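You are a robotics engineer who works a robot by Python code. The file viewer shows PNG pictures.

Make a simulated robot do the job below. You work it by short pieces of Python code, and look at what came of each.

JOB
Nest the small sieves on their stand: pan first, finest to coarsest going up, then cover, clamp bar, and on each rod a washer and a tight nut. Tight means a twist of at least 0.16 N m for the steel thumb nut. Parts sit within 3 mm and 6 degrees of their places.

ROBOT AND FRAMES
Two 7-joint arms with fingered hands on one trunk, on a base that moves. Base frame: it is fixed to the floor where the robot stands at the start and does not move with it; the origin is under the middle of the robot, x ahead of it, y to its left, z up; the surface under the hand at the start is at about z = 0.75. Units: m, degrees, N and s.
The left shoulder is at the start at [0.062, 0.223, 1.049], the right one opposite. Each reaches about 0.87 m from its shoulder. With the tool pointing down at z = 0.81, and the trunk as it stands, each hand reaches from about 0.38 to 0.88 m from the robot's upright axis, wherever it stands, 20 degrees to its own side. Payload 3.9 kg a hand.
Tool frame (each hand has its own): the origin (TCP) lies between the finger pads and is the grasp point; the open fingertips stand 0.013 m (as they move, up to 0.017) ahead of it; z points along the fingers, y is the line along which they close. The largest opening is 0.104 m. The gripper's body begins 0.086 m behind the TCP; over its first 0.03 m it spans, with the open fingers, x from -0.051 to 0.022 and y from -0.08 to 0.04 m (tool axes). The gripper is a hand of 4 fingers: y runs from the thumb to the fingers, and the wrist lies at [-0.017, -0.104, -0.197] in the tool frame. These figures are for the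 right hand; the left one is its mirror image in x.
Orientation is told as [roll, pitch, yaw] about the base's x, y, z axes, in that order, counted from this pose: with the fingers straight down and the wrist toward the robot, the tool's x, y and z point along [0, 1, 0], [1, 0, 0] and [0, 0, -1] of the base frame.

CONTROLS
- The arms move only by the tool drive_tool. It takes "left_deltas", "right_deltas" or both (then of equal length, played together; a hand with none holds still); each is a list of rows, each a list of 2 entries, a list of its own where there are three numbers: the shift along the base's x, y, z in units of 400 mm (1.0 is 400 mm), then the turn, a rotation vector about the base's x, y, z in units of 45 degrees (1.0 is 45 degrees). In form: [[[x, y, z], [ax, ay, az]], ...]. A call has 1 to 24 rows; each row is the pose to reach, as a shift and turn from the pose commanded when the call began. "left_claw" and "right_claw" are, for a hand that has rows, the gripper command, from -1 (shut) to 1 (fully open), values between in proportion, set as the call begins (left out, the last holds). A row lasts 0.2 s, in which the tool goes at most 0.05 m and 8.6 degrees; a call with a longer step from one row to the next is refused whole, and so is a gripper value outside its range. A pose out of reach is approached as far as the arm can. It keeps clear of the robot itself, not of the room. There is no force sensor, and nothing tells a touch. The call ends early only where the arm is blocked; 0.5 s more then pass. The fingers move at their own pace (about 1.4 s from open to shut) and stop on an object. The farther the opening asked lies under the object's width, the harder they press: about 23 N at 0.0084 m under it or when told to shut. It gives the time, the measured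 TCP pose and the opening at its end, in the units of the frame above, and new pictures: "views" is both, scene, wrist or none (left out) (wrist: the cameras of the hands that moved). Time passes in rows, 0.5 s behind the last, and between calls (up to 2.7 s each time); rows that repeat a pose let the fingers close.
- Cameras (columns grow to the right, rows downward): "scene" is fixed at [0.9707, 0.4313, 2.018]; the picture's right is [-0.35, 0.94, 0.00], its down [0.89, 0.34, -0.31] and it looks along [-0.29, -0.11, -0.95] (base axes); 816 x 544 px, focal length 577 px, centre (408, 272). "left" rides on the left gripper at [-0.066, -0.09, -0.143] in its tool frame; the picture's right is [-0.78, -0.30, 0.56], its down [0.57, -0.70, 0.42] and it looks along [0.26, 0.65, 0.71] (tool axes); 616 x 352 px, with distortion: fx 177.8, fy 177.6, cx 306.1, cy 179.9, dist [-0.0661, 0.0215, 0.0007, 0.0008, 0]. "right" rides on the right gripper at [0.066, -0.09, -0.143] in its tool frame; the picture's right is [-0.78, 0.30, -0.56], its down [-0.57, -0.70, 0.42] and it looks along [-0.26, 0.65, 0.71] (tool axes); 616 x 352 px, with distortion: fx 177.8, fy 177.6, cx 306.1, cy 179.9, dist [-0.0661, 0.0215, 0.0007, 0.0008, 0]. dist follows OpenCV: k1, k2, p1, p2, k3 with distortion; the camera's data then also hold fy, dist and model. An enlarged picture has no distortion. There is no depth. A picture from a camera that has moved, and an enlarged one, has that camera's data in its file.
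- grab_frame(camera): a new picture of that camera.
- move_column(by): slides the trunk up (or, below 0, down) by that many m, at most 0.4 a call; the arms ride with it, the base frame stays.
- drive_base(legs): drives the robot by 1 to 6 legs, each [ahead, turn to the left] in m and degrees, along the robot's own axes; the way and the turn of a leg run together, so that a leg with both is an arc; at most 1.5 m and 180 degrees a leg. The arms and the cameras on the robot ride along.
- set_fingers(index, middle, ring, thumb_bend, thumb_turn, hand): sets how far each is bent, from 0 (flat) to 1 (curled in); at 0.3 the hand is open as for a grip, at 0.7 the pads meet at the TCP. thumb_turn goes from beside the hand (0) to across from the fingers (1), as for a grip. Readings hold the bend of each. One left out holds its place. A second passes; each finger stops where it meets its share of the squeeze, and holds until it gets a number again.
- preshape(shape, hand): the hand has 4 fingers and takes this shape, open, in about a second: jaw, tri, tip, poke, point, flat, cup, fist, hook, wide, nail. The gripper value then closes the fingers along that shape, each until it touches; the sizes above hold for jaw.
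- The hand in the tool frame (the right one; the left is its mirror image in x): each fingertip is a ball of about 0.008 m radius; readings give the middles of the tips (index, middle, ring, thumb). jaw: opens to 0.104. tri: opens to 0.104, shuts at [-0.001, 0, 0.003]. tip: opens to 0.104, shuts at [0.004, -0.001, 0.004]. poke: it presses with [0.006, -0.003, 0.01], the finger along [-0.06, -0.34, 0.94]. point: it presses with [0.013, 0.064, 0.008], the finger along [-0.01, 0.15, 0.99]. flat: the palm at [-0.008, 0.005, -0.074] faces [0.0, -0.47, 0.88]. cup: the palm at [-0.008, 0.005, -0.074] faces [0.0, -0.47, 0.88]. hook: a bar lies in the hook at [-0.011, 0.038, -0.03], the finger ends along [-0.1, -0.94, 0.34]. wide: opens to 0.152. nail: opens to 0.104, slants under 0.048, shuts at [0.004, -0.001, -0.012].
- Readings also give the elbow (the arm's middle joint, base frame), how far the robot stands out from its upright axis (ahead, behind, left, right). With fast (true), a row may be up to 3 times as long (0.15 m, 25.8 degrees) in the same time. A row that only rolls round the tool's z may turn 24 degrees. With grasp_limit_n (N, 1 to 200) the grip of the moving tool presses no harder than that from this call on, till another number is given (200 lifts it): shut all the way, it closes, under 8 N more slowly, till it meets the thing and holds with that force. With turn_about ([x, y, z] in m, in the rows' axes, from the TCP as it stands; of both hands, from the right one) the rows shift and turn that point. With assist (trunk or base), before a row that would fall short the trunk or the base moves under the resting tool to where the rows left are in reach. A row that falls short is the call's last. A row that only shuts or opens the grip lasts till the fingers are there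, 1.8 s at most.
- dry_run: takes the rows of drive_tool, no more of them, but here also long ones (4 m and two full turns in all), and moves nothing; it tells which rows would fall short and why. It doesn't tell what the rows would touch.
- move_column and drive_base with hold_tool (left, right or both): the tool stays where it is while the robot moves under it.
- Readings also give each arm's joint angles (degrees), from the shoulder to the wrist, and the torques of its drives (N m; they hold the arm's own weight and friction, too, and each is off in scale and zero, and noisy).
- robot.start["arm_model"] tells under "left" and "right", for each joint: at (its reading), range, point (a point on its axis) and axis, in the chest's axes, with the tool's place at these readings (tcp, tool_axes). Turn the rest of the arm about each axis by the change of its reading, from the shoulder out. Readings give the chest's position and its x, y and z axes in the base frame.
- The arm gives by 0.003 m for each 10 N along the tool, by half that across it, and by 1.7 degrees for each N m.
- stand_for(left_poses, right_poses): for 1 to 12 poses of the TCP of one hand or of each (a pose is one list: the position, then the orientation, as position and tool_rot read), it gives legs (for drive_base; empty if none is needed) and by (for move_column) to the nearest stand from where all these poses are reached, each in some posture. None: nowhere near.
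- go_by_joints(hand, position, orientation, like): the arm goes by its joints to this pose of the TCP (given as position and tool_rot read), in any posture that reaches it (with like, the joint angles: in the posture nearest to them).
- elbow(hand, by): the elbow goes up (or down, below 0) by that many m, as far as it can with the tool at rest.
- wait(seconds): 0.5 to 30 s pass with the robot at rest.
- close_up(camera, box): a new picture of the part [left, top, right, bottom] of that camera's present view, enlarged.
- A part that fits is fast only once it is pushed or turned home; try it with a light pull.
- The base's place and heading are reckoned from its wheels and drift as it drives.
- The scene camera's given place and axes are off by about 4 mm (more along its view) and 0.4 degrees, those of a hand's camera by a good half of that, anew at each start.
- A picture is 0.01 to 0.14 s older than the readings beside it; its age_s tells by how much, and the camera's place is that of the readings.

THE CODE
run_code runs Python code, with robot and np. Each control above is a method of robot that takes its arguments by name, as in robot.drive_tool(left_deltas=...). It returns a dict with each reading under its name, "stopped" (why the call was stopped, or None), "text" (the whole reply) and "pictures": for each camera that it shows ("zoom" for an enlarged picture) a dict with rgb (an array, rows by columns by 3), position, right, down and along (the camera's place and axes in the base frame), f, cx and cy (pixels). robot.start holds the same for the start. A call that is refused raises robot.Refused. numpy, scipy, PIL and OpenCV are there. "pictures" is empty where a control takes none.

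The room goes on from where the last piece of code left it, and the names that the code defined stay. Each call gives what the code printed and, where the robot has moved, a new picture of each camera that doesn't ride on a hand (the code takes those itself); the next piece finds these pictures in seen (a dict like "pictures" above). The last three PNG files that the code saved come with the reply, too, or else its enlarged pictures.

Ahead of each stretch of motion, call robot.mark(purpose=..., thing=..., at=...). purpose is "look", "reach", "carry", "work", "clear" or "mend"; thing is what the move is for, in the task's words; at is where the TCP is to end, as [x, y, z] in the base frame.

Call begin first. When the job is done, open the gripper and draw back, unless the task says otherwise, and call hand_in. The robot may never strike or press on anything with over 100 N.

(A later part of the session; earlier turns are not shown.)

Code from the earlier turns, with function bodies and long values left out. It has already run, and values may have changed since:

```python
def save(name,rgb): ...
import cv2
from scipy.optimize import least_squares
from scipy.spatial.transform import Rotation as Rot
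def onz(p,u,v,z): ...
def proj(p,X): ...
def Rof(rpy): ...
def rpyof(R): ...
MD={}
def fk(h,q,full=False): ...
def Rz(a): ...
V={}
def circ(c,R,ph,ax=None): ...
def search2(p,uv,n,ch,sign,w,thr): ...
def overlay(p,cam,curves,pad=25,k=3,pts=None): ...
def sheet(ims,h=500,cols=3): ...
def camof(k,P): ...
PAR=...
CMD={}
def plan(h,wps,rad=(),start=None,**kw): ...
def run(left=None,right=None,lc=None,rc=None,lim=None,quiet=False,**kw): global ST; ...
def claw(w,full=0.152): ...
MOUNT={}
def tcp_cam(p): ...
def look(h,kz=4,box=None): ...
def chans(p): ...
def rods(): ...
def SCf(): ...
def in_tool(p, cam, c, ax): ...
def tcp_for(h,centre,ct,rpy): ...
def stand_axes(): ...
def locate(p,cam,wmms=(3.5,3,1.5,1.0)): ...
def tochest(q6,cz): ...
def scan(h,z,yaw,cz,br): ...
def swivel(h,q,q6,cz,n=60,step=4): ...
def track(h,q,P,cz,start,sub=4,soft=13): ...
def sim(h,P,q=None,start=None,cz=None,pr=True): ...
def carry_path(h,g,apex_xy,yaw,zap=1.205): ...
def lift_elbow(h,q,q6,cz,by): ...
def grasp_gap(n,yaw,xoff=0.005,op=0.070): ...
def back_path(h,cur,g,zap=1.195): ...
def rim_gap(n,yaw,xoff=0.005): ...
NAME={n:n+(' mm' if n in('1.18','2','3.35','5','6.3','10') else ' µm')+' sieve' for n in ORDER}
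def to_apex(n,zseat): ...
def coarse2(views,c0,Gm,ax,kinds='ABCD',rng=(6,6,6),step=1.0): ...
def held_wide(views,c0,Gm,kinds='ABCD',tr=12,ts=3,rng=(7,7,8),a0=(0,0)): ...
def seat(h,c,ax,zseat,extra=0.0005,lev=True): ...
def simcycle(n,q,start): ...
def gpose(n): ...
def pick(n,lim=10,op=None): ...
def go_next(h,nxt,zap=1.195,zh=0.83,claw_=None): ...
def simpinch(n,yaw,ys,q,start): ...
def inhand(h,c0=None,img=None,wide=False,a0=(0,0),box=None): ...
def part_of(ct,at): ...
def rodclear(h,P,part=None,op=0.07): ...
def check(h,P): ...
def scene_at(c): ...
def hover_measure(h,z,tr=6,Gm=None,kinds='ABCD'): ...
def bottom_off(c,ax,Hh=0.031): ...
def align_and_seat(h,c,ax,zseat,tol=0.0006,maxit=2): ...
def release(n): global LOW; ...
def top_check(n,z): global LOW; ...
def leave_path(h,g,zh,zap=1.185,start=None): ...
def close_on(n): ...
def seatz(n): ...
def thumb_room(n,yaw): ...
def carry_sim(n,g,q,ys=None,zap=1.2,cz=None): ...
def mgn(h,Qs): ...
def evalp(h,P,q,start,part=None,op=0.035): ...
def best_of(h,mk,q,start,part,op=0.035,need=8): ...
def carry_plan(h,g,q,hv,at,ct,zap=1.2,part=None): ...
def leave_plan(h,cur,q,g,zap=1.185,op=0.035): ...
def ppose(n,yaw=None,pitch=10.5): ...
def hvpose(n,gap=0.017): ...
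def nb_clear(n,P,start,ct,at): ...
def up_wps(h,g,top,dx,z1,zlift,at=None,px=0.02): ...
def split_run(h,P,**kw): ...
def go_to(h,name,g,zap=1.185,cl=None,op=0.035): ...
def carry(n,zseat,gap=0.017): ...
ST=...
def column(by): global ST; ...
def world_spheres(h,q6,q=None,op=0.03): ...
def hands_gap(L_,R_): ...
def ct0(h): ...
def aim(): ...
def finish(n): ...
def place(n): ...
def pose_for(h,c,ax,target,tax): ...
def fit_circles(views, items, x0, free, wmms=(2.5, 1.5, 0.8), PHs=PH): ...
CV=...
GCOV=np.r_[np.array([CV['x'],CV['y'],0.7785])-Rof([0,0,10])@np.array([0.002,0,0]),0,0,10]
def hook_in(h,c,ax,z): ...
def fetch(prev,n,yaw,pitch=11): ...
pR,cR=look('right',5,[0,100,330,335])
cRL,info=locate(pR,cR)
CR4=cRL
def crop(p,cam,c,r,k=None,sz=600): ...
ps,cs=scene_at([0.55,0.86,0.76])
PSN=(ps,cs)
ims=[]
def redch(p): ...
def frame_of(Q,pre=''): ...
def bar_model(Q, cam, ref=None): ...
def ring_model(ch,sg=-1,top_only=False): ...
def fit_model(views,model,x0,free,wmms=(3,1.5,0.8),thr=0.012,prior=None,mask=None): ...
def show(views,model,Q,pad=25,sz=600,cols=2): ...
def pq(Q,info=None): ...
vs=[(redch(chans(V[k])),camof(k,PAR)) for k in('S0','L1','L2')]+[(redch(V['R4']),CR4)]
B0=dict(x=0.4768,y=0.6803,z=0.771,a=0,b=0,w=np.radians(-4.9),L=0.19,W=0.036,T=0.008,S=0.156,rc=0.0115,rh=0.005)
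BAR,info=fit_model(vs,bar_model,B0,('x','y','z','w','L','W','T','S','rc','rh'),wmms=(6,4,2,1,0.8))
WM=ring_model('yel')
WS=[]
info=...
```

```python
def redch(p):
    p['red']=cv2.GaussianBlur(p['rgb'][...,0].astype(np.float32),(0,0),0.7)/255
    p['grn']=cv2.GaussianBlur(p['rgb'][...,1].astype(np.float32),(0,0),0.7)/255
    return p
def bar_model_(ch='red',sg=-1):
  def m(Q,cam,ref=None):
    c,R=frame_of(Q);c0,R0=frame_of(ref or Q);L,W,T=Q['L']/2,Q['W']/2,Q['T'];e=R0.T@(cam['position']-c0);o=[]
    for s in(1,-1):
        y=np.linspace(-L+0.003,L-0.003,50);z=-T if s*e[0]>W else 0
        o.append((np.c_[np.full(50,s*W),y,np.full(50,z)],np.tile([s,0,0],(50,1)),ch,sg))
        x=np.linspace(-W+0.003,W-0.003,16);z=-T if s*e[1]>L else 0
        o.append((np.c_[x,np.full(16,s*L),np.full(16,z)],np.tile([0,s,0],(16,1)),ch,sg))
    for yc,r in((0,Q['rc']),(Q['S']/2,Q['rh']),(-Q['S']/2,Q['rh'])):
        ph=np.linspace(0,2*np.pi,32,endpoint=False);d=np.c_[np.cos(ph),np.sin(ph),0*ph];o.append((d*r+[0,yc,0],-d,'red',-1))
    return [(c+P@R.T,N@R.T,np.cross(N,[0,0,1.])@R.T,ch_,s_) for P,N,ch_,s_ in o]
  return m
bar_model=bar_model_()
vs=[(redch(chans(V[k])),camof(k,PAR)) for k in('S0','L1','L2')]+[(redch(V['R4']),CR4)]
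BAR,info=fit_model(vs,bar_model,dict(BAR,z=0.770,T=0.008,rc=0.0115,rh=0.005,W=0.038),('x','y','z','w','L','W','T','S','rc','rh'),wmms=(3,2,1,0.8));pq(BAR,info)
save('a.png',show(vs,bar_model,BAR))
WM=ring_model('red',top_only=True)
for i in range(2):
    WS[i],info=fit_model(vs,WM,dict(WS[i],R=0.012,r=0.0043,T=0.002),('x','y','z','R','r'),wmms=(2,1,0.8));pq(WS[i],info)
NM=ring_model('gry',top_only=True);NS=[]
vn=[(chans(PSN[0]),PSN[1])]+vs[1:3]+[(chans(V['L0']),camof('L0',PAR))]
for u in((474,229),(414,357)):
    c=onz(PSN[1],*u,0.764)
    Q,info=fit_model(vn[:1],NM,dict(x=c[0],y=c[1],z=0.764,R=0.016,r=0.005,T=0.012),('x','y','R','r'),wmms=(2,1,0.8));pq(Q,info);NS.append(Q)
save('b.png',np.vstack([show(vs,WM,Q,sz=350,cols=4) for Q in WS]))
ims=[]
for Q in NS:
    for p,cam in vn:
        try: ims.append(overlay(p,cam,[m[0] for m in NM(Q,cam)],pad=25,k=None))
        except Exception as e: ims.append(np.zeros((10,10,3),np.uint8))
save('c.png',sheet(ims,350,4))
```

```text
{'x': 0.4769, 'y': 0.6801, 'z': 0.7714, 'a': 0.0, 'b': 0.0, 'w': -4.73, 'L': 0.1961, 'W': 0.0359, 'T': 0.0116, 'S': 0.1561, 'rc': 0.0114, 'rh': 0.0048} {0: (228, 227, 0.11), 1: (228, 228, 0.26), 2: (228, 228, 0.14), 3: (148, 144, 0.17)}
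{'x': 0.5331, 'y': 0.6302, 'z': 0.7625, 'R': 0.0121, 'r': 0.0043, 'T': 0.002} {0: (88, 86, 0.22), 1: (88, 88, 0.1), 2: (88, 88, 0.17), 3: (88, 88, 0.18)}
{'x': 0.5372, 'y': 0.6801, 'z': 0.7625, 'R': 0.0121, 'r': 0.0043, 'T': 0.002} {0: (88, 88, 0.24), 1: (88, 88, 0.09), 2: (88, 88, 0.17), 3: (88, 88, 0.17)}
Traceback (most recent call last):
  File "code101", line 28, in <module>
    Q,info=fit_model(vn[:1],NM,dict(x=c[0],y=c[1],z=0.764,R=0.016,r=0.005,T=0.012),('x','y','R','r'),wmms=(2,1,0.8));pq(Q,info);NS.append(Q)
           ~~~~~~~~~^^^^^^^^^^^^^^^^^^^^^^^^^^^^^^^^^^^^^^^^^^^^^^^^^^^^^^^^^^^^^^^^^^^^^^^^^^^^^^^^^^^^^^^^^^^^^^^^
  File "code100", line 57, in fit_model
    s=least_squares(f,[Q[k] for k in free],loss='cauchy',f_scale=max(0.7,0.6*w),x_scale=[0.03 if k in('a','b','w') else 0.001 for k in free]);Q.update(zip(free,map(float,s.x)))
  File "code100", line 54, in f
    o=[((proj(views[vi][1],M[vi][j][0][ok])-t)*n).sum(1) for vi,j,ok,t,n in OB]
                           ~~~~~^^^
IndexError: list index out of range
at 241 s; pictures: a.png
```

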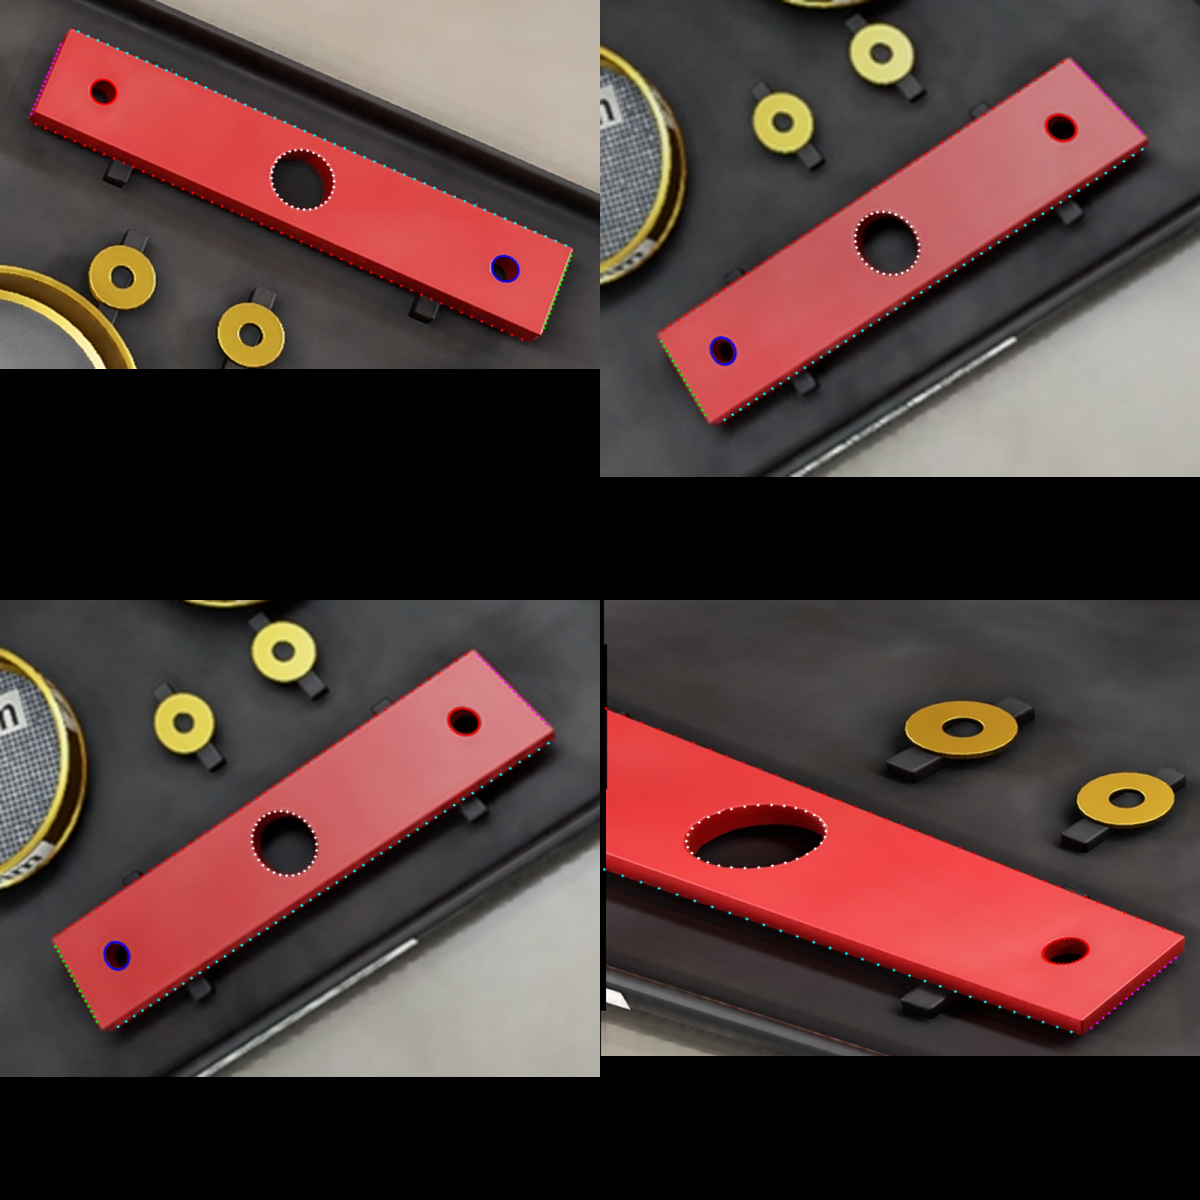

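```python
NS=[];ims=[]
vn=[(chans(PSN[0]),PSN[1])]+vs[1:3]+[(chans(V['L0']),camof('L0',PAR)),(chans(V['L4']),camof('L4',PAR))]
for u in((474,229),(414,357)):
    c=onz(PSN[1],*u,0.764);print(c)
    Q=dict(x=c[0],y=c[1],z=0.764,R=0.015,r=0.0045,T=0.012);NS.append(Q)
    for p,cam in vn:
        try: ims.append(overlay(p,cam,[m[0] for m in NM(Q,cam)],pad=25,k=None))
        except Exception as e: ims.append(np.zeros((10,10,3),np.uint8))
save('c.png',sheet(ims,300,5))
```

```text
[0.5277 0.8777 0.764 ]
[0.5814 0.868  0.764 ]
at 241 s; pictures: c.png
```

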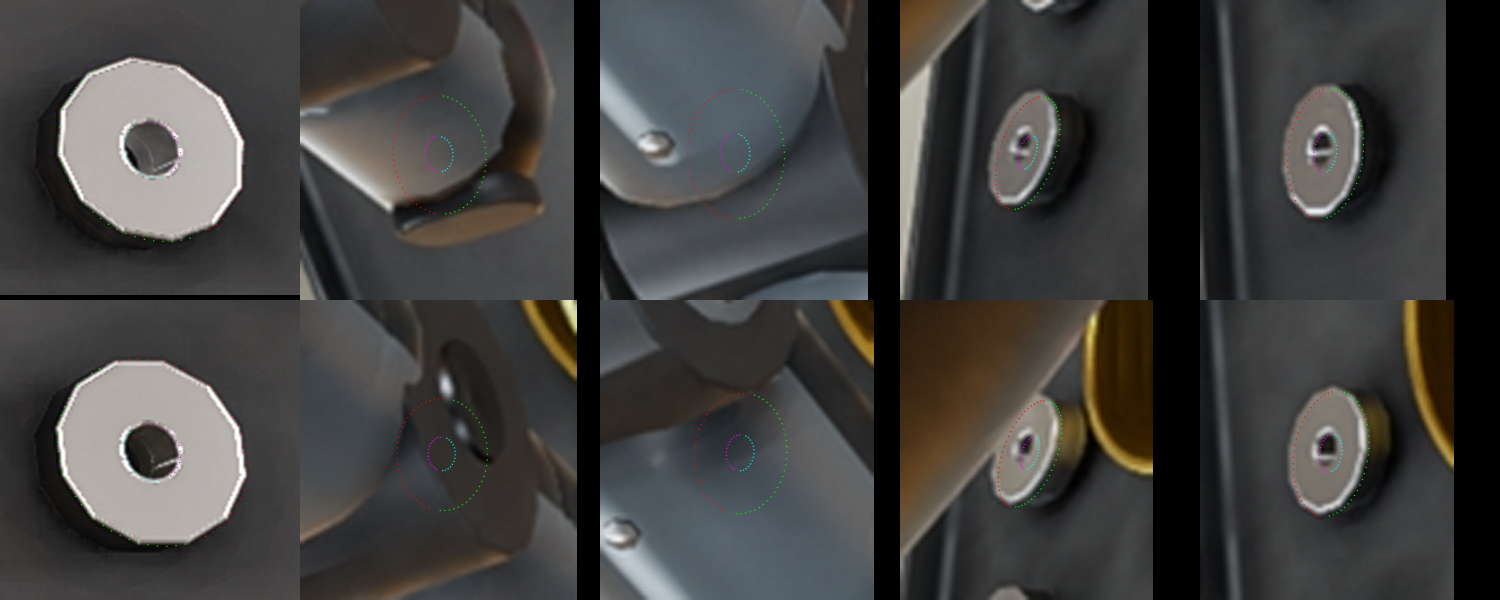

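```python
def ring_model(ch,sg=-1,top_only=False):
    def m(Q,cam,ref=None):
        c,R=frame_of(Q);rf=ref or Q;c0,R0=frame_of(rf);v=R0.T@(cam['position']-c0);a=np.arctan2(v[1],v[0]);T=Q['T'];o=[]
        ph=np.linspace(-1.52,1.52,30)
        for aa,z in((a+np.pi,0),(a,0 if top_only else -T)):
            d=np.c_[np.cos(aa+ph),np.sin(aa+ph),0*ph];o.append((d*Q['R']+[0,0,z],d,ch,sg))
        if 'r' in Q:
            off=0 if top_only else rf['T']*np.hypot(*v[:2])/abs(v[2])
            hw=np.arccos(min(off/2/rf['r'],0.8))*0.9;ph=np.linspace(-hw,hw,14)
            for aa,z in((a,0),(a+np.pi,0 if top_only else -T)):
                d=np.c_[np.cos(aa+ph),np.sin(aa+ph),0*ph];o.append((d*Q['r']+[0,0,z],-d,ch,sg))
        return [(c+P@R.T,N@R.T,np.cross(N,[0,0,1.])@R.T,ch_,s_) for P,N,ch_,s_ in o]
    return m
NM=ring_model('gry',top_only=True);WM=ring_model('red',top_only=True)
vn3=[vn[0],vn[3],vn[4]]
for i in range(2):
    NS[i],info=fit_model(vn3,NM,dict(NS[i],z=0.7655),('x','y','z','R','r'),wmms=(2,1,0.8));pq(NS[i],info)
# yaw ranges about the rods
def yaw_range(h,xyz,cz,y0,q0,soft=13):
    o=[]
    P=np.linspace(CMD[h],[*xyz,0,0,y0],30);q=track(h,q0,P,cz,CMD[h],sub=1)[-1]
    for sg in(1,-1):
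        ys=y0+sg*np.arange(5,300,5);P=np.c_[np.tile([*xyz,0,0],(len(ys),1)),ys];Qs=track(h,q,P,cz,np.r_[xyz,0,0,y0],sub=1);m=MD[h]['rng'];mg=np.minimum(Qs-m[:,0],m[:,1]-Qs)
        err=np.array([np.linalg.norm(fk(h,qq)[0]-tochest(pp,cz)[0]) for qq,pp in zip(Qs,P)])
        bad=np.where((mg.min(1)<4)|(err>0.002))[0];k=bad[0] if len(bad) else len(ys)-1
        o.append((int(ys[k-1]),'j%d'%(mg[k].argmin()+1),Qs[k-1].round(0).tolist()))
    return q.round(0).tolist(),o
for cz in(1.2,1.3,1.4,1.48):
    for h,i,y0 in(('left',0,-30),('left',1,-50),('right',1,20)):
        print(cz,h,'LR'[i],yaw_range(h,[*rods()[i],1.14],cz,y0,ST[h+'_joint angles']))
```

```text
{'x': 0.5283, 'y': 0.8767, 'z': 0.7662, 'R': 0.0149, 'r': 0.0042, 'T': 0.012} {0: (88, 88, 0.41), 1: (87, 85, 0.45), 2: (88, 84, 0.44)}
{'x': 0.582, 'y': 0.8671, 'z': 0.766, 'R': 0.0148, 'r': 0.0042, 'T': 0.012} {0: (88, 88, 0.35), 1: (87, 84, 0.35), 2: (88, 86, 0.41)}
1.2 left L ([128.0, 99.0, -105.0, 133.0, -83.0, 59.0, -139.0], [(260, 'j3', [138.0, 90.0, -135.0, 117.0, -29.0, 57.0, 112.0]), (-45, 'j7', [125.0, 102.0, -106.0, 131.0, -74.0, 53.0, -162.0])])
1.2 left R ([124.0, 67.0, -96.0, 119.0, -78.0, 50.0, -141.0], [(240, 'j3', [142.0, 53.0, -137.0, 108.0, 5.0, 52.0, 87.0]), (-65, 'j7', [116.0, 69.0, -92.0, 117.0, -70.0, 47.0, -164.0])])
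1.2 right R ([104.0, 77.0, -75.0, 125.0, -87.0, 64.0, -135.0], [(40, 'j7', [96.0, 80.0, -72.0, 122.0, -76.0, 57.0, -164.0]), (-270, 'j3', [141.0, 67.0, -137.0, 113.0, -9.0, 51.0, 98.0])])
1.3 left L ([125.0, 93.0, -118.0, 138.0, -102.0, 47.0, -126.0], [(260, 'j3', [124.0, 88.0, -136.0, 121.0, -32.0, 44.0, 104.0]), (-50, 'j7', [121.0, 98.0, -121.0, 133.0, -85.0, 37.0, -164.0])])
1.3 left R ([121.0, 60.0, -106.0, 122.0, -95.0, 39.0, -126.0], [(240, 'j3', [123.0, 54.0, -127.0, 109.0, -10.0, 42.0, 91.0]), (-70, 'j7', [112.0, 65.0, -103.0, 119.0, -79.0, 33.0, -166.0])])
1.3 right R ([112.0, 73.0, -98.0, 129.0, -101.0, 49.0, -122.0], [(40, 'j7', [106.0, 77.0, -99.0, 126.0, -86.0, 39.0, -159.0]), (-270, 'j3', [119.0, 68.0, -125.0, 114.0, -24.0, 41.0, 102.0])])
1.4 left L ([127.0, 72.0, -135.0, 137.0, -130.0, 35.0, -91.0], [(260, 'j3', [100.0, 83.0, -125.0, 118.0, -38.0, 33.0, 100.0]), (-45, 'j3', [130.0, 73.0, -142.0, 133.0, -124.0, 20.0, -113.0])])
1.4 left R ([127.0, 42.0, -122.0, 121.0, -120.0, 27.0, -92.0], [(240, 'j3', [102.0, 51.0, -117.0, 104.0, -27.0, 36.0, 96.0]), (-185, 'j3', [134.0, 2.0, -142.0, 78.0, -159.0, -76.0, -149.0])])
1.4 right R ([122.0, 55.0, -122.0, 128.0, -124.0, 35.0, -92.0], [(50, 'j3', [136.0, 43.0, -143.0, 120.0, -117.0, -4.0, -115.0]), (-270, 'j3', [96.0, 64.0, -114.0, 110.0, -38.0, 35.0, 105.0])])
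1.48 left L ([130.0, -64.0, -182.0, 139.0, 174.0, 67.0, -278.0], [(265, 'j7', [97.0, 74.0, -136.0, 117.0, -19.0, 17.0, 81.0]), (-325, 'j2', [205.0, -188.0, -225.0, 122.0, 191.0, 110.0, -443.0])])
1.48 left R ([1086.0, -756.0, -396.0, 4784.0, 131.0, 1912.0, 1138.0], [(245, 'j4', [-3099.0, 3829.0, 2833.0, -4720.0, 3895.0, -1730.0, 1628.0]), (-345, 'j4', [-2601.0, 2752.0, -219.0, -3580.0, -2741.0, -1611.0, 5777.0])])
1.48 right R ([119.0, 37.0, -129.0, 124.0, -148.0, 35.0, -61.0], [(125, 'j3', [121.0, 19.0, -143.0, 92.0, -157.0, -50.0, -133.0]), (-270, 'j3', [84.0, 59.0, -111.0, 104.0, -44.0, 31.0, 102.0])])
at 241 s; pictures: none, as the robot has not moved
```

```python
def cam_at(h,P):
    t,Rm=MOUNT[h];R=Rof(P[3:]);M=R@Rm
    return dict(position=P[:3]+R@t,right=M[:,0],down=M[:,1],along=M[:,2],f=177.8,cx=306.1,cy=179.9)
def rawpx(cam,X):
    d=np.atleast_2d(X)-cam['position'];x=d@cam['right']/(d@cam['along']);y=d@cam['down']/(d@cam['along']);r2=x*x+y*y;k=1-0.0661*r2+0.0215*r2*r2
    return np.c_[306.1+177.8*x*k,179.9+177.6*y*k]
print(rawpx(cam_at('right',CMD['right']),[*rods()[0],1.149]))
T_=np.array([[*rods()[0],1.17],[*rods()[1],1.17],[*rods()[0],1.11],[*rods()[1],1.11]])
res=[]
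cur=CMD['right'].copy()
for x in(0.36,0.40,0.44):
  for y in(0.04,0.0):
    for z in(1.04,1.08,1.12):
      for yaw in(10,25,40):
        for pit in(0,-15):
          g=np.array([x,y,z,*rpyof(Rz(yaw)@Rof([0,pit,0]))]);c=cam_at('right',g);u=rawpx(c,T_)
          if (u[:,0]<35).any() or (u[:,1]<22).any() or ((u[:,0]>275)&(u[:,1]>120)).any(): continue
          P=plan('right',[np.r_[cur[:2],1.19,cur[3:]],np.r_[0.39,0.19,1.19,(cur[3:]+g[3:])/2],g],[(0.04,0.05),(0.08,0.08)]);mg,fg,rc,Qs=evalp('right',P,ST['right_joint angles'],cur)
          res.append((round(mg),round(fg,3),rc,x,y,z,yaw,pit,c['position'].round(2).tolist(),u.round(0)[:2].tolist()))
for r in sorted(res,key=lambda r:-r[0])[:25]: print(r)
```

```text
[[289.9975 119.8148]]
(-48, 0.202, 0.0314, 0.36, 0.04, 1.12, 40, -15, [0.22, 0.01, 1.24], [[253.0, 28.0], [279.0, 66.0]])
at 241 s; pictures: none, as the robot has not moved
```

```python
res=[]
for x in(0.40,0.44,0.48,0.52):
  for y in(0.04,):
    for z in(1.08,1.12,1.16,1.2):
      for yaw in(-10,0,10,20):
       for rol in(0,15,30):
        for pit in(0,-15,-30):
          g=np.array([x,y,z,rol,pit,yaw]);c=cam_at('right',g);u=rawpx(c,T_)
          if (u[:,0]<30).any() or (u[:,1]<18).any() or ((u[:,0]>280)&(u[:,1]>125)).any(): continue
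          P=plan('right',[np.r_[cur[:2],1.19,cur[3:]],np.r_[0.40,0.19,1.19,(cur[3:]+g[3:])/2],g],[(0.04,0.05),(0.08,0.08)]);mg,fg,rc,Qs=evalp('right',P,ST['right_joint angles'],cur)
          res.append((round(mg),round(fg,3),rc,x,y,z,rol,pit,yaw,c['position'].round(2).tolist(),u.round(0)[:2].tolist(),Qs[-1].round(0).tolist()))
print(len(res))
for r in sorted(res,key=lambda r:(-min(r[0],12),abs(r[6])+abs(r[7])+abs(r[8])))[:25]: print(r)
```

```text
137
(6, 0.201, 0.0276, 0.4, 0.04, 1.2, 30, 0, -10, [0.31, 0.04, 1.36], [[32.0, 147.0], [131.0, 174.0]], [96.0, 130.0, -86.0, 123.0, -50.0, 53.0, -164.0])
(-4, 0.201, 0.0273, 0.4, 0.04, 1.2, 30, 0, 0, [0.31, 0.03, 1.36], [[94.0, 125.0], [158.0, 156.0]], [102.0, 126.0, -94.0, 118.0, -45.0, 58.0, -176.0])
(-4, 0.201, 0.0274, 0.44, 0.04, 1.2, 30, 0, 0, [0.35, 0.03, 1.36], [[63.0, 137.0], [133.0, 174.0]], [94.0, 118.0, -87.0, 112.0, -44.0, 55.0, -176.0])
(-7, 0.201, 0.0274, 0.4, 0.04, 1.16, 30, 0, 0, [0.31, 0.03, 1.32], [[70.0, 100.0], [142.0, 133.0]], [104.0, 128.0, -102.0, 121.0, -47.0, 53.0, -179.0])
(-9, 0.201, 0.0287, 0.44, 0.04, 1.2, 15, 0, 10, [0.35, 0.05, 1.36], [[55.0, 46.0], [134.0, 118.0]], [93.0, 113.0, -79.0, 110.0, -53.0, 62.0, -181.0])
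(-9, 0.201, 0.0287, 0.4, 0.04, 1.2, 30, -15, 0, [0.27, 0.03, 1.33], [[94.0, 134.0], [156.0, 163.0]], [129.0, 138.0, -119.0, 124.0, -54.0, 51.0, -181.0])
(-10, 0.201, 0.0286, 0.4, 0.04, 1.2, 15, 0, 10, [0.31, 0.05, 1.36], [[97.0, 46.0], [165.0, 106.0]], [101.0, 122.0, -86.0, 117.0, -53.0, 63.0, -182.0])
(-10, 0.202, 0.0276, 0.4, 0.04, 1.12, 30, 0, 0, [0.31, 0.03, 1.28], [[34.0, 67.0], [121.0, 103.0]], [106.0, 128.0, -110.0, 123.0, -49.0, 48.0, -182.0])
(-12, 0.201, 0.0272, 0.52, 0.04, 1.2, 30, 0, 10, [0.43, 0.01, 1.36], [[51.0, 140.0], [98.0, 192.0]], [74.0, 97.0, -65.0, 91.0, -43.0, 62.0, -184.0])
(-12, 0.201, 0.0288, 0.4, 0.04, 1.16, 30, -15, 0, [0.27, 0.03, 1.29], [[80.0, 110.0], [147.0, 138.0]], [132.0, 142.0, -127.0, 126.0, -59.0, 49.0, -184.0])
(-12, 0.201, 0.0289, 0.44, 0.04, 1.2, 30, -15, 0, [0.31, 0.03, 1.33], [[58.0, 141.0], [127.0, 177.0]], [121.0, 128.0, -115.0, 120.0, -48.0, 43.0, -184.0])
(-15, 0.201, 0.0272, 0.4, 0.04, 1.2, 30, 0, 10, [0.31, 0.01, 1.36], [[138.0, 109.0], [183.0, 142.0]], [108.0, 122.0, -101.0, 113.0, -40.0, 63.0, -187.0])
(-15, 0.202, 0.0275, 0.48, 0.04, 1.2, 30, 0, 10, [0.39, 0.01, 1.36], [[87.0, 128.0], [132.0, 172.0]], [83.0, 106.0, -77.0, 100.0, -38.0, 59.0, -187.0])
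(-15, 0.202, 0.0288, 0.4, 0.04, 1.12, 30, -15, 0, [0.27, 0.03, 1.25], [[61.0, 80.0], [136.0, 108.0]], [135.0, 146.0, -136.0, 126.0, -64.0, 47.0, -187.0])
(-15, 0.202, 0.0289, 0.44, 0.04, 1.16, 30, -15, 0, [0.31, 0.03, 1.29], [[35.0, 113.0], [113.0, 149.0]], [127.0, 130.0, -127.0, 121.0, -51.0, 40.0, -187.0])
(-16, 0.201, 0.03, 0.4, 0.04, 1.2, 15, -15, 10, [0.27, 0.04, 1.33], [[101.0, 70.0], [163.0, 121.0]], [124.0, 134.0, -110.0, 124.0, -58.0, 53.0, -188.0])
(-16, 0.201, 0.0272, 0.44, 0.04, 1.2, 30, 0, 10, [0.35, 0.01, 1.36], [[115.0, 118.0], [160.0, 156.0]], [95.0, 114.0, -90.0, 107.0, -38.0, 60.0, -188.0])
(-16, 0.201, 0.0301, 0.44, 0.04, 1.2, 30, -30, 0, [0.28, 0.03, 1.29], [[50.0, 145.0], [120.0, 178.0]], [151.0, 147.0, -140.0, 123.0, -64.0, 43.0, -188.0])
(-17, 0.201, 0.0301, 0.44, 0.04, 1.2, 15, -15, 10, [0.31, 0.04, 1.33], [[59.0, 66.0], [130.0, 127.0]], [113.0, 124.0, -103.0, 119.0, -53.0, 46.0, -189.0])
(-17, 0.201, 0.0301, 0.4, 0.04, 1.2, 30, -30, 0, [0.24, 0.03, 1.29], [[91.0, 143.0], [152.0, 171.0]], [146.0, 155.0, -133.0, 128.0, -64.0, 49.0, -189.0])
(-18, 0.201, 0.0285, 0.52, 0.04, 1.2, 15, 0, 20, [0.43, 0.03, 1.36], [[36.0, 43.0], [89.0, 125.0]], [75.0, 92.0, -58.0, 89.0, -56.0, 69.0, -190.0])
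(-18, 0.201, 0.0301, 0.4, 0.04, 1.16, 15, -15, 10, [0.27, 0.04, 1.29], [[92.0, 40.0], [161.0, 93.0]], [127.0, 136.0, -119.0, 127.0, -62.0, 50.0, -190.0])
(-18, 0.201, 0.0272, 0.4, 0.04, 1.16, 30, 0, 10, [0.31, 0.01, 1.32], [[124.0, 88.0], [172.0, 120.0]], [110.0, 124.0, -109.0, 116.0, -42.0, 58.0, -190.0])
(-19, 0.202, 0.0274, 0.48, 0.04, 1.16, 30, 0, 10, [0.39, 0.01, 1.32], [[60.0, 103.0], [111.0, 149.0]], [81.0, 107.0, -81.0, 103.0, -37.0, 54.0, -191.0])
(-19, 0.201, 0.0271, 0.52, 0.04, 1.2, 30, 0, 20, [0.44, -0.0, 1.36], [[106.0, 120.0], [129.0, 168.0]], [65.0, 89.0, -52.0, 83.0, -45.0, 72.0, -191.0])
at 241 s; pictures: none, as the robot has not moved
```

```python
res=[]
for x in(0.32,0.35,0.38):
  for y in(0.04,):
    for z in(1.10,1.14,1.18):
      for yaw in(-30,-20,-10):
       for rol in(30,40,50):
        for pit in(10,0,-10):
          g=np.array([x,y,z,rol,pit,yaw]);c=cam_at('right',g);u=rawpx(c,T_)
          if (u[:,0]<30).any() or (u[:,1]<18).any() or ((u[:,0]>280)&(u[:,1]>125)).any(): continue
          P=plan('right',[np.r_[cur[:2],1.19,cur[3:]],np.r_[0.39,0.19,1.19,(cur[3:]+g[3:])/2],g],[(0.04,0.05),(0.08,0.08)]);mg,fg,rc,Qs=evalp('right',P,ST['right_joint angles'],cur)
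          res.append((round(mg),round(fg,3),rc,x,y,z,rol,pit,yaw,c['position'].round(2).tolist(),u.round(0)[:2].tolist(),Qs[-1].round(0).tolist()))
print(len(res))
for r in sorted(res,key=lambda r:(-min(r[0],10),r[9][2]))[:16]: print(r)
```

```text
109
(7, 0.202, 0.0273, 0.35, 0.04, 1.18, 30, 10, -10, [0.29, 0.04, 1.35], [[56.0, 112.0], [146.0, 135.0]], [94.0, 135.0, -86.0, 125.0, -49.0, 63.0, -163.0])
(7, 0.201, 0.0272, 0.38, 0.04, 1.18, 30, 10, -10, [0.32, 0.04, 1.35], [[34.0, 125.0], [133.0, 151.0]], [91.0, 129.0, -83.0, 121.0, -49.0, 61.0, -161.0])
(6, 0.202, 0.0263, 0.35, 0.04, 1.18, 40, 10, -10, [0.28, 0.01, 1.35], [[101.0, 150.0], [164.0, 159.0]], [99.0, 138.0, -96.0, 125.0, -43.0, 60.0, -166.0])
(6, 0.201, 0.0266, 0.38, 0.04, 1.18, 40, 10, -20, [0.31, 0.02, 1.35], [[41.0, 199.0], [132.0, 199.0]], [93.0, 136.0, -89.0, 126.0, -47.0, 53.0, -154.0])
(6, 0.201, 0.0262, 0.38, 0.04, 1.18, 40, 10, -10, [0.31, 0.01, 1.35], [[87.0, 163.0], [153.0, 174.0]], [94.0, 131.0, -92.0, 121.0, -41.0, 57.0, -166.0])
(5, 0.202, 0.0258, 0.38, 0.04, 1.18, 50, 10, -20, [0.3, -0.0, 1.34], [[94.0, 223.0], [156.0, 216.0]], [95.0, 139.0, -98.0, 128.0, -39.0, 48.0, -160.0])
(5, 0.202, 0.0274, 0.32, 0.04, 1.18, 30, 10, -10, [0.26, 0.04, 1.35], [[74.0, 101.0], [159.0, 121.0]], [100.0, 142.0, -90.0, 129.0, -50.0, 67.0, -164.0])
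(4, 0.202, 0.0258, 0.38, 0.04, 1.14, 50, 10, -20, [0.3, -0.0, 1.3], [[61.0, 214.0], [129.0, 204.0]], [97.0, 139.0, -107.0, 129.0, -41.0, 43.0, -164.0])
(4, 0.202, 0.0283, 0.35, 0.04, 1.18, 30, 0, -10, [0.26, 0.04, 1.34], [[60.0, 117.0], [149.0, 140.0]], [105.0, 142.0, -96.0, 130.0, -53.0, 57.0, -167.0])
(4, 0.202, 0.0256, 0.35, 0.04, 1.18, 50, 10, -10, [0.28, -0.02, 1.34], [[133.0, 178.0], [181.0, 178.0]], [106.0, 141.0, -107.0, 125.0, -39.0, 59.0, -168.0])
(4, 0.201, 0.0281, 0.38, 0.04, 1.18, 30, 0, -10, [0.29, 0.04, 1.34], [[33.0, 126.0], [133.0, 154.0]], [99.0, 135.0, -91.0, 127.0, -51.0, 53.0, -166.0])
(4, 0.202, 0.0267, 0.35, 0.04, 1.18, 40, 10, -20, [0.28, 0.02, 1.35], [[59.0, 182.0], [142.0, 181.0]], [97.0, 143.0, -92.0, 130.0, -48.0, 56.0, -155.0])
(3, 0.202, 0.0273, 0.32, 0.04, 1.14, 30, 10, -10, [0.26, 0.04, 1.31], [[35.0, 72.0], [139.0, 97.0]], [100.0, 144.0, -97.0, 131.0, -54.0, 62.0, -166.0])
(3, 0.202, 0.0265, 0.35, 0.04, 1.14, 40, 10, -10, [0.28, 0.01, 1.31], [[72.0, 133.0], [142.0, 140.0]], [101.0, 139.0, -104.0, 127.0, -46.0, 56.0, -169.0])
(3, 0.202, 0.0264, 0.38, 0.04, 1.14, 40, 10, -10, [0.31, 0.01, 1.31], [[54.0, 146.0], [128.0, 156.0]], [95.0, 132.0, -100.0, 124.0, -43.0, 52.0, -169.0])
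(3, 0.201, 0.0258, 0.38, 0.04, 1.18, 50, 10, -30, [0.29, 0.01, 1.34], [[54.0, 267.0], [140.0, 245.0]], [98.0, 144.0, -98.0, 132.0, -49.0, 44.0, -144.0])
at 241 s; pictures: none, as the robot has not moved
```

```python
print(CV,GCOV)
pL,cL=look('left',5,[270,150,420,310]);redch(pL)
ps,cs=scene_at([0.758,0.578,0.77]);redch(ps)
def cover_model(ch='red',knob=True):
    def m(Q,cam,ref=None):
        c,R=frame_of(Q);rf=ref or Q;c0,R0=frame_of(rf);v=R0.T@(cam['position']-c0);a=np.arctan2(v[1],v[0]);o=[]
        ph=np.linspace(-1.52,1.52,60)
        for aa,z in((a+np.pi,-0.0005),(a,-Q['T'])):
            d=np.c_[np.cos(aa+ph),np.sin(aa+ph),0*ph];o.append((d*Q['R']+[0,0,z],d,ch,-1))
        return [(c+P@R.T,N@R.T,np.cross(N,[0,0,1.])@R.T,ch_,s_) for P,N,ch_,s_ in o]
    return m
CM=cover_model()
C0=dict(x=0.7581,y=0.5782,z=0.763,R=0.0522,T=0.002)
vv=[(ps,cs),(V['R4'],CR4),(V['L1'],camof('L1',PAR)),(V['S0'],camof('S0',PAR))]
C1,info=fit_model(vv,CM,C0,('x','y','z','R','T'),wmms=(2,1,0.8));pq(C1,info)
C2,info=fit_model([(pL,cL)],CM,C1,('x','y','z'),wmms=(4,2,1,0.8));pq(C2,info)
t,R=tcp_cam(pL);print('tcp by camera',t,'reading',ST['left_position']);ct,at=in_tool(pL,cL,*frame_of(C2));print('cover in tool',ct*1000,at)
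ph=np.linspace(0,2*np.pi,40)
save('a.png',sheet([overlay(p,cam,[m[0] for m in CM(Q,cam)]+[circ([Q['x'],Q['y'],Q['z']+dz],0.009,ph)[0] for dz in(0,0.02)],k=None) for (p,cam),Q in zip([(pL,cL)]+vv[:3],(C2,C1,C1,C1))],600,2))
```

```text
{'x': 0.7581215181805557, 'y': 0.5782229499835702, 'z': 0.76297578651809, 'R': 0.052152389404821156} [ 0.7585  0.5763  0.7785  0.      0.     10.    ]
{'x': 0.7579, 'y': 0.5785, 'z': 0.7643, 'R': 0.0517, 'T': 0.0014} {0: (73, 69, 0.31), 1: (112, 104, 0.31), 2: (120, 120, 0.14), 3: (120, 120, 0.22)}
{'x': 0.7579, 'y': 0.5796, 'z': 0.765, 'R': 0.0517, 'T': 0.0014} {0: (103, 92, 0.37)}
tcp by camera [0.7619 0.5786 0.826 ] reading [0.7614, 0.578, 0.8255]
cover in tool [ 1.829  -3.5731 61.0673] [-0.0021 -0.0017 -1.    ]
at 241 s; pictures: a.png
```

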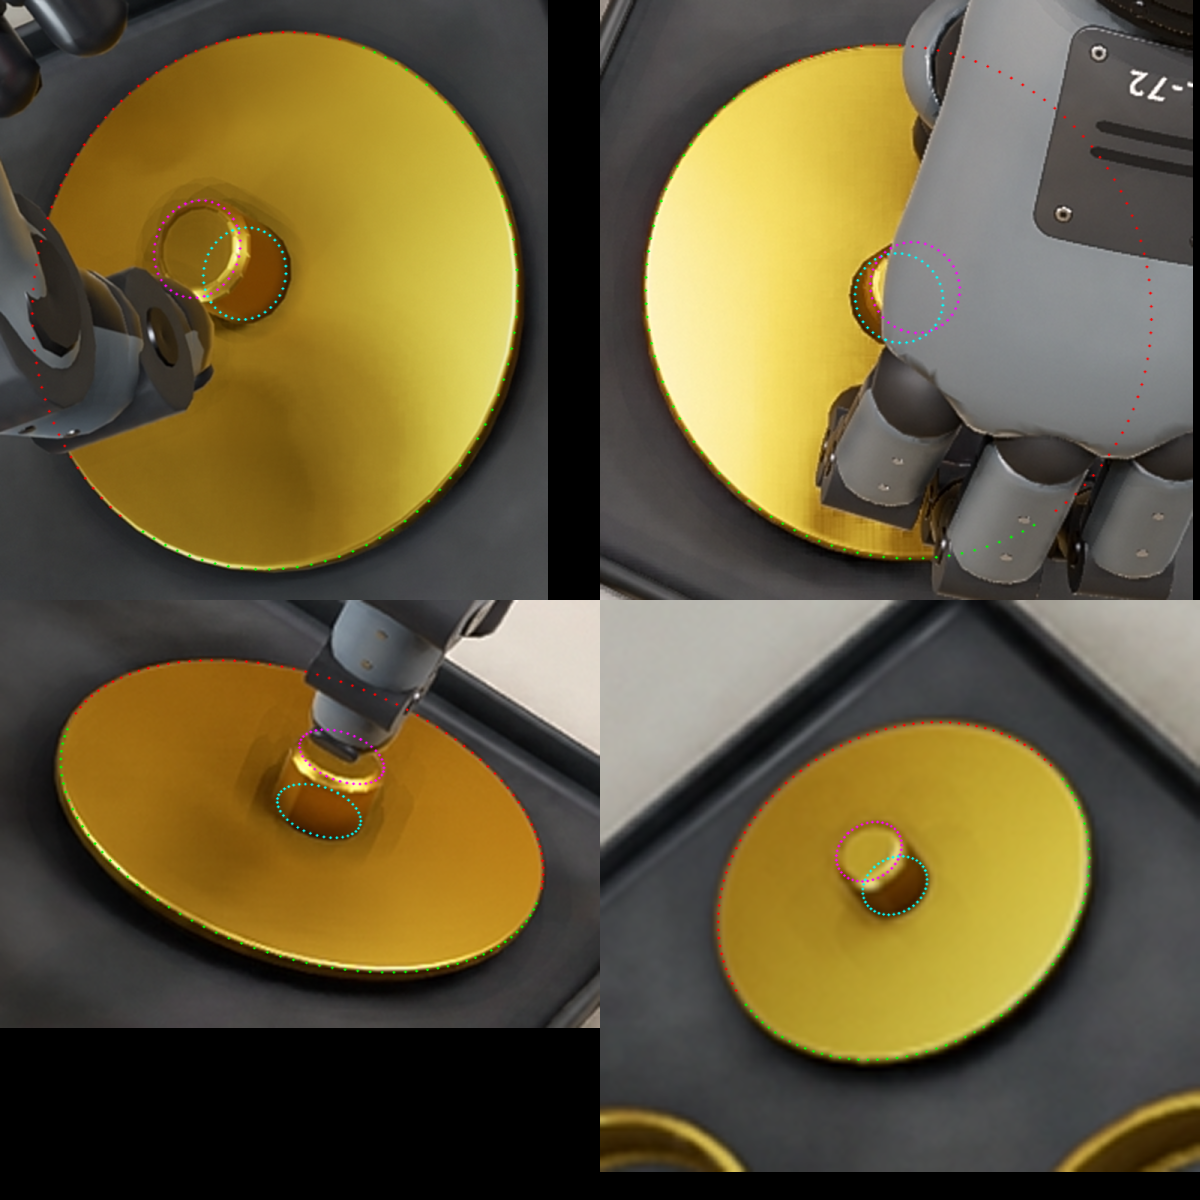

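```python
g=CMD['left'].copy();g[:3]+=[-0.0030,0.0,-0.046]
PL=plan('left',[np.r_[g[:2],g[2]+0.02,g[3:]],g],[0.01],v=0.016,v0=0.006,v1=0.004);print(len(PL))
robot.mark(purpose='clear',thing=NAME['10'],at=[0.35,0.04,1.18])
run(right=[CMD['right']],rc=claw(0.038),quiet=True)
c,ax,info=hover_measure('right',seatz('10'),tr=3);print(seatz('10'),ST['right_opening'])
```

```text
4
{'d_mm': [-1.1, 1.6, 0.3], 'd_deg': [0.0, -0.11, -0.17], 'rods': [('L', 65), ('R', 29)], 'plate': [(0, 8), (2, 31), (3, 16)], 'med': 0.15}
off mm [0.5 1.4] z 1.1077 tilt [0.2 0.1] in tool [-8.1 48.2  2.1] [-1.8 15.1] tips below rim [ 7.7  6.6  3.  21.5] {'n': 245, 'med': 0.40056490677794004, 'inl': 204}
1.10786 0.0356
at 243 s; pictures: scene, a.png
```

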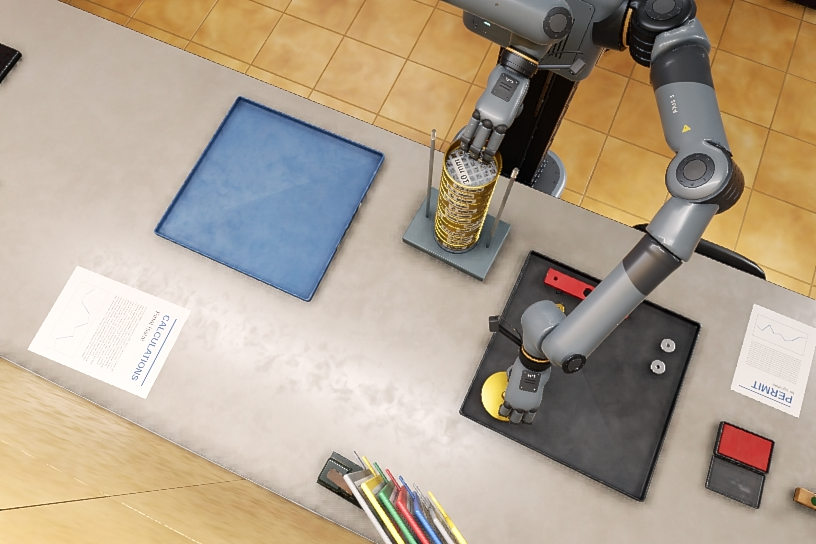

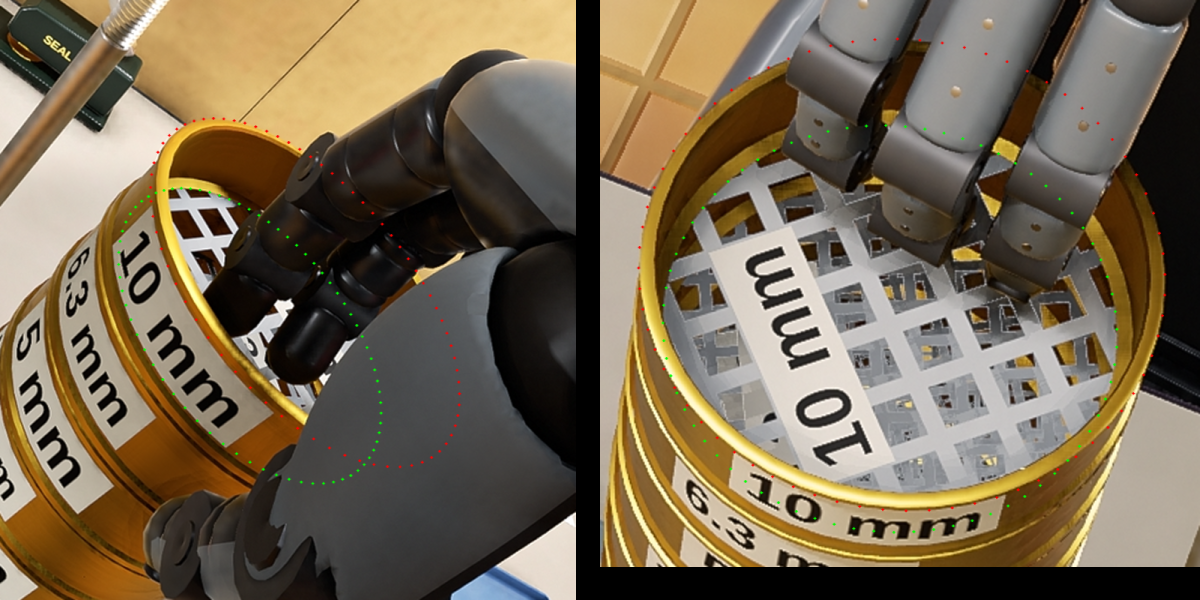

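```python
cur=CMD['right'].copy();PARK=np.array([0.35,0.04,1.18,30,10,-10.])
PR=plan('right',[np.r_[cur[:2],1.19,cur[3:]],np.r_[0.39,0.19,1.19,(cur[3:]+PARK[3:])/2],PARK],[(0.05,0.05),(0.08,0.08)])
print(len(PR),evalp('right',PR,ST['right_joint angles'],cur)[:3]);check('right',PR)
PL=plan('left',[g],v=0.012,v0=0.005,v1=0.003,acc=0.004);print(len(PL))
robot.mark(purpose='reach',thing='cover',at=list(map(float,g[:3])))
run(left=PL,right=PR)
top_check('10',seatz('10'))
pL,cL=look('left',5,[270,150,420,330]);redch(pL)
C2,info=fit_model([(pL,cL)],CM,C1,('x','y','z'),wmms=(4,2,1,0.8));pq(C2,info)
t,R=tcp_cam(pL);print('tcp by camera',t);ct,at=in_tool(pL,cL,*frame_of(C2));print('cover in tool',ct*1000,at)
save('a.png',overlay(pL,cL,[m[0] for m in CM(C2,cL)]+[circ([C2['x'],C2['y'],C2['z']+dz],0.0095,ph)[0] for dz in(0,0.02)],k=None))
```

```text
11 (7.175995837186008, 0.2014162067653989, 0.0271)
6
left at [ 0.7553  0.5775  0.7793 -0.1     0.      9.7   ] err mm [-0.2  1.2 -3.2] deg [-0.1  0.  -0.3] open 0.0413 q [79.4, 53.0, -115.1, 60.0, -105.6, 27.9, -112.4] elb [0.4194, 0.691, 1.2024]
right at [  0.348    0.0386   1.1782  30.2      9.8    -10.1   ] err mm [-2.  -1.4 -1.8] deg [ 0.2 -0.2 -0.1] open 0.0356 q [93.1, 136.3, -85.3, 125.9, -48.0, 62.3, -163.8] elb [-0.0837, -0.0741, 1.2931]
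t 245.5 chest [0.0247, 0.3841, 1.1979] stopped None
10 rests at mm [0.7 1.4] {'n': 228, 'med': 0.23301642406834516, 'inl': 216} free fit z 1.1082 [-0.2  0.1]
{'x': 0.7584, 'y': 0.5805, 'z': 0.7653, 'R': 0.0517, 'T': 0.0014} {0: (77, 68, 0.43)}
tcp by camera [0.7563 0.5788 0.7801]
cover in tool [ 1.3307  2.3475 14.7732] [-0.0011  0.0002 -1.    ]
at 246 s; pictures: scene, b.png, a.png
```

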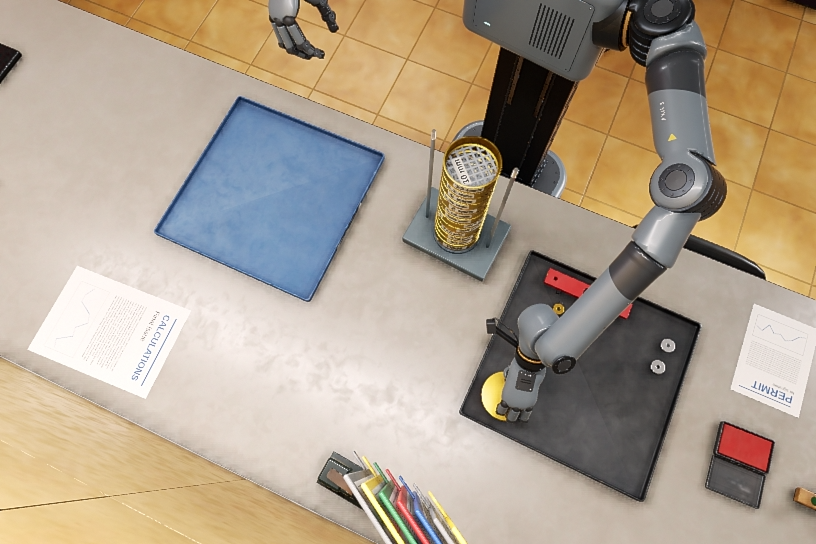

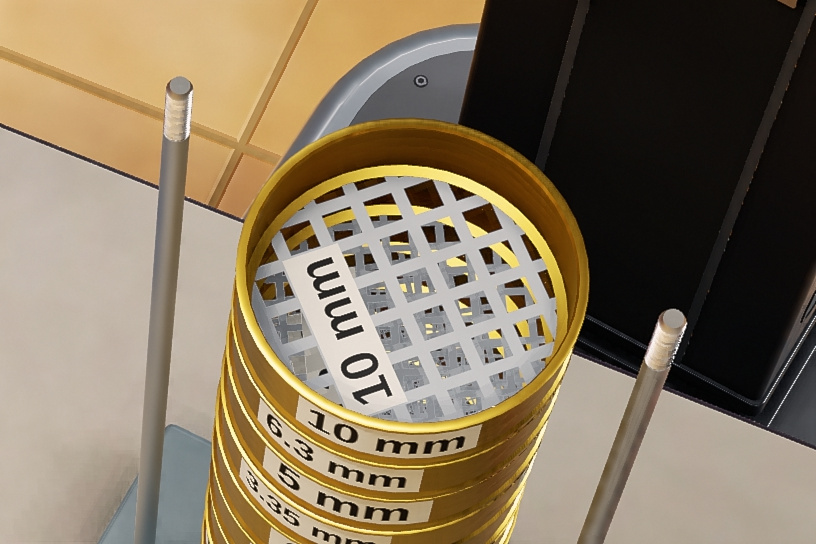

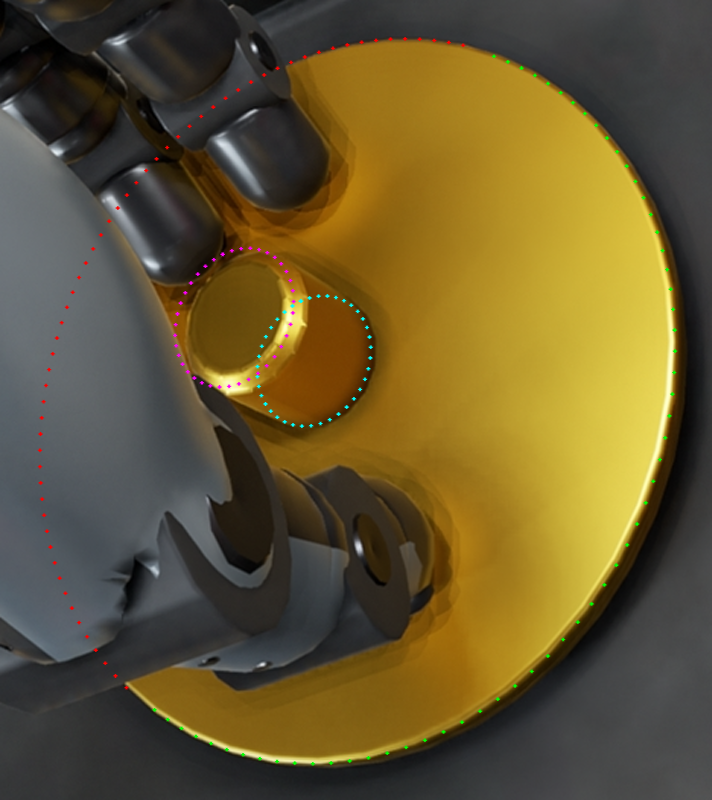

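```python
robot.mark(purpose='reach',thing='cover',at=list(map(float,CMD['left'][:3])))
run(left=[CMD['left']],lc=-1,lim=16)
print(ST['left_fingertips'],ST['left_bend'])
pL,cL=look('left',5,[270,150,420,330]);redch(pL)
C2,info=fit_model([(pL,cL)],CM,C2,('x','y','z'),wmms=(3,2,1,0.8));pq(C2,info)
ct,at=in_tool(pL,cL,*frame_of(C2));print('cover in tool',ct*1000,at)
save('a.png',overlay(pL,cL,[m[0] for m in CM(C2,cL)],k=None))
u_,v_=stand_axes();cur=CMD['left'].copy()
for yaw in(0,10,20):
    rpy=np.array([0,0,yaw]);hv=np.r_[tcp_for('left',[*(SCf()+[0.0005,0.001]),1.130],ct,rpy),rpy]
    P=plan('left',[np.r_[cur[:2],cur[2]+0.07,cur[3:]],np.r_[hv[:3]+u_*0.16+v_*0.03+[0,0,0.0],rpy],np.r_[hv[:3]+[0,0,0.03],rpy],hv],[(0.04,0.08),(0.13,0.08),(0.06,0.02)],v0=0.008)
    r=evalp('left',P,ST['left_joint angles'],cur,(ct,at,0.0522,0.012),0.03);print(yaw,len(P),r[:3],mgn('left',r[3]),r[3][-1].round())
print(P.round(3))
```

```text
left at [0.7553 0.5777 0.7788 0.     0.     9.7   ] err mm [-0.2  1.4 -3.7] deg [ 0.   0.  -0.3] open 0.0123 q [79.4, 52.9, -115.1, 60.0, -105.7, 27.9, -112.3] elb [0.4194, 0.691, 1.2024]
t 247.6 chest [0.0252, 0.3837, 1.1995] stopped None
[[-0.008, 0.0142, 0.0044], [0.0114, 0.0129, 0.0038], [0.0291, 0.0091, 0.0], [-0.0011, -0.0141, 0.0034]] [0.65, 0.66, 0.7, 0.65, 1.0]
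{'x': 0.7577, 'y': 0.5805, 'z': 0.765, 'R': 0.0517, 'T': 0.0014} {0: (82, 69, 0.48)}
cover in tool [ 1.2984  1.641  14.7146] [-0.0006  0.0001 -1.    ]
0 16 (19.666179973029543, 0.14791343063599688, 0.019) 20(j4) [132.  68. -98. 124. -87.  78. -89.]
10 16 (22.246799503351014, 0.144799469770299, 0.0187) 22(j4) [133.  64. -98. 122. -86.  83. -79.]
20 16 (25.18385440466399, 0.1424596604808398, 0.0176) 25(j6) [133.  60. -98. 119. -84.  89. -70.]
[[ 0.755  0.576  0.797  0.     0.    10.   ]
 [ 0.755  0.575  0.827  0.     0.    10.059]
 [ 0.745  0.562  0.866  0.     0.    10.691]
 [ 0.73   0.54   0.902  0.     0.    11.701]
 [ 0.713  0.516  0.935  0.     0.    12.84 ]
 [ 0.696  0.492  0.969  0.     0.    13.985]
 [ 0.679  0.467  1.002  0.     0.    15.13 ]
 [ 0.662  0.443  1.036  0.     0.    16.276]
 [ 0.644  0.419  1.069  0.     0.    17.405]
 [ 0.622  0.396  1.101  0.     0.    18.445]
 [ 0.593  0.377  1.129  0.     0.    19.316]
 [ 0.557  0.364  1.151  0.     0.    19.88 ]
 [ 0.514  0.359  1.162  0.     0.    20.   ]
 [ 0.472  0.357  1.168  0.     0.    20.   ]
 [ 0.445  0.355  1.159  0.     0.    20.   ]
 [ 0.444  0.355  1.145  0.     0.    20.   ]]
at 248 s; pictures: scene, a.png
```

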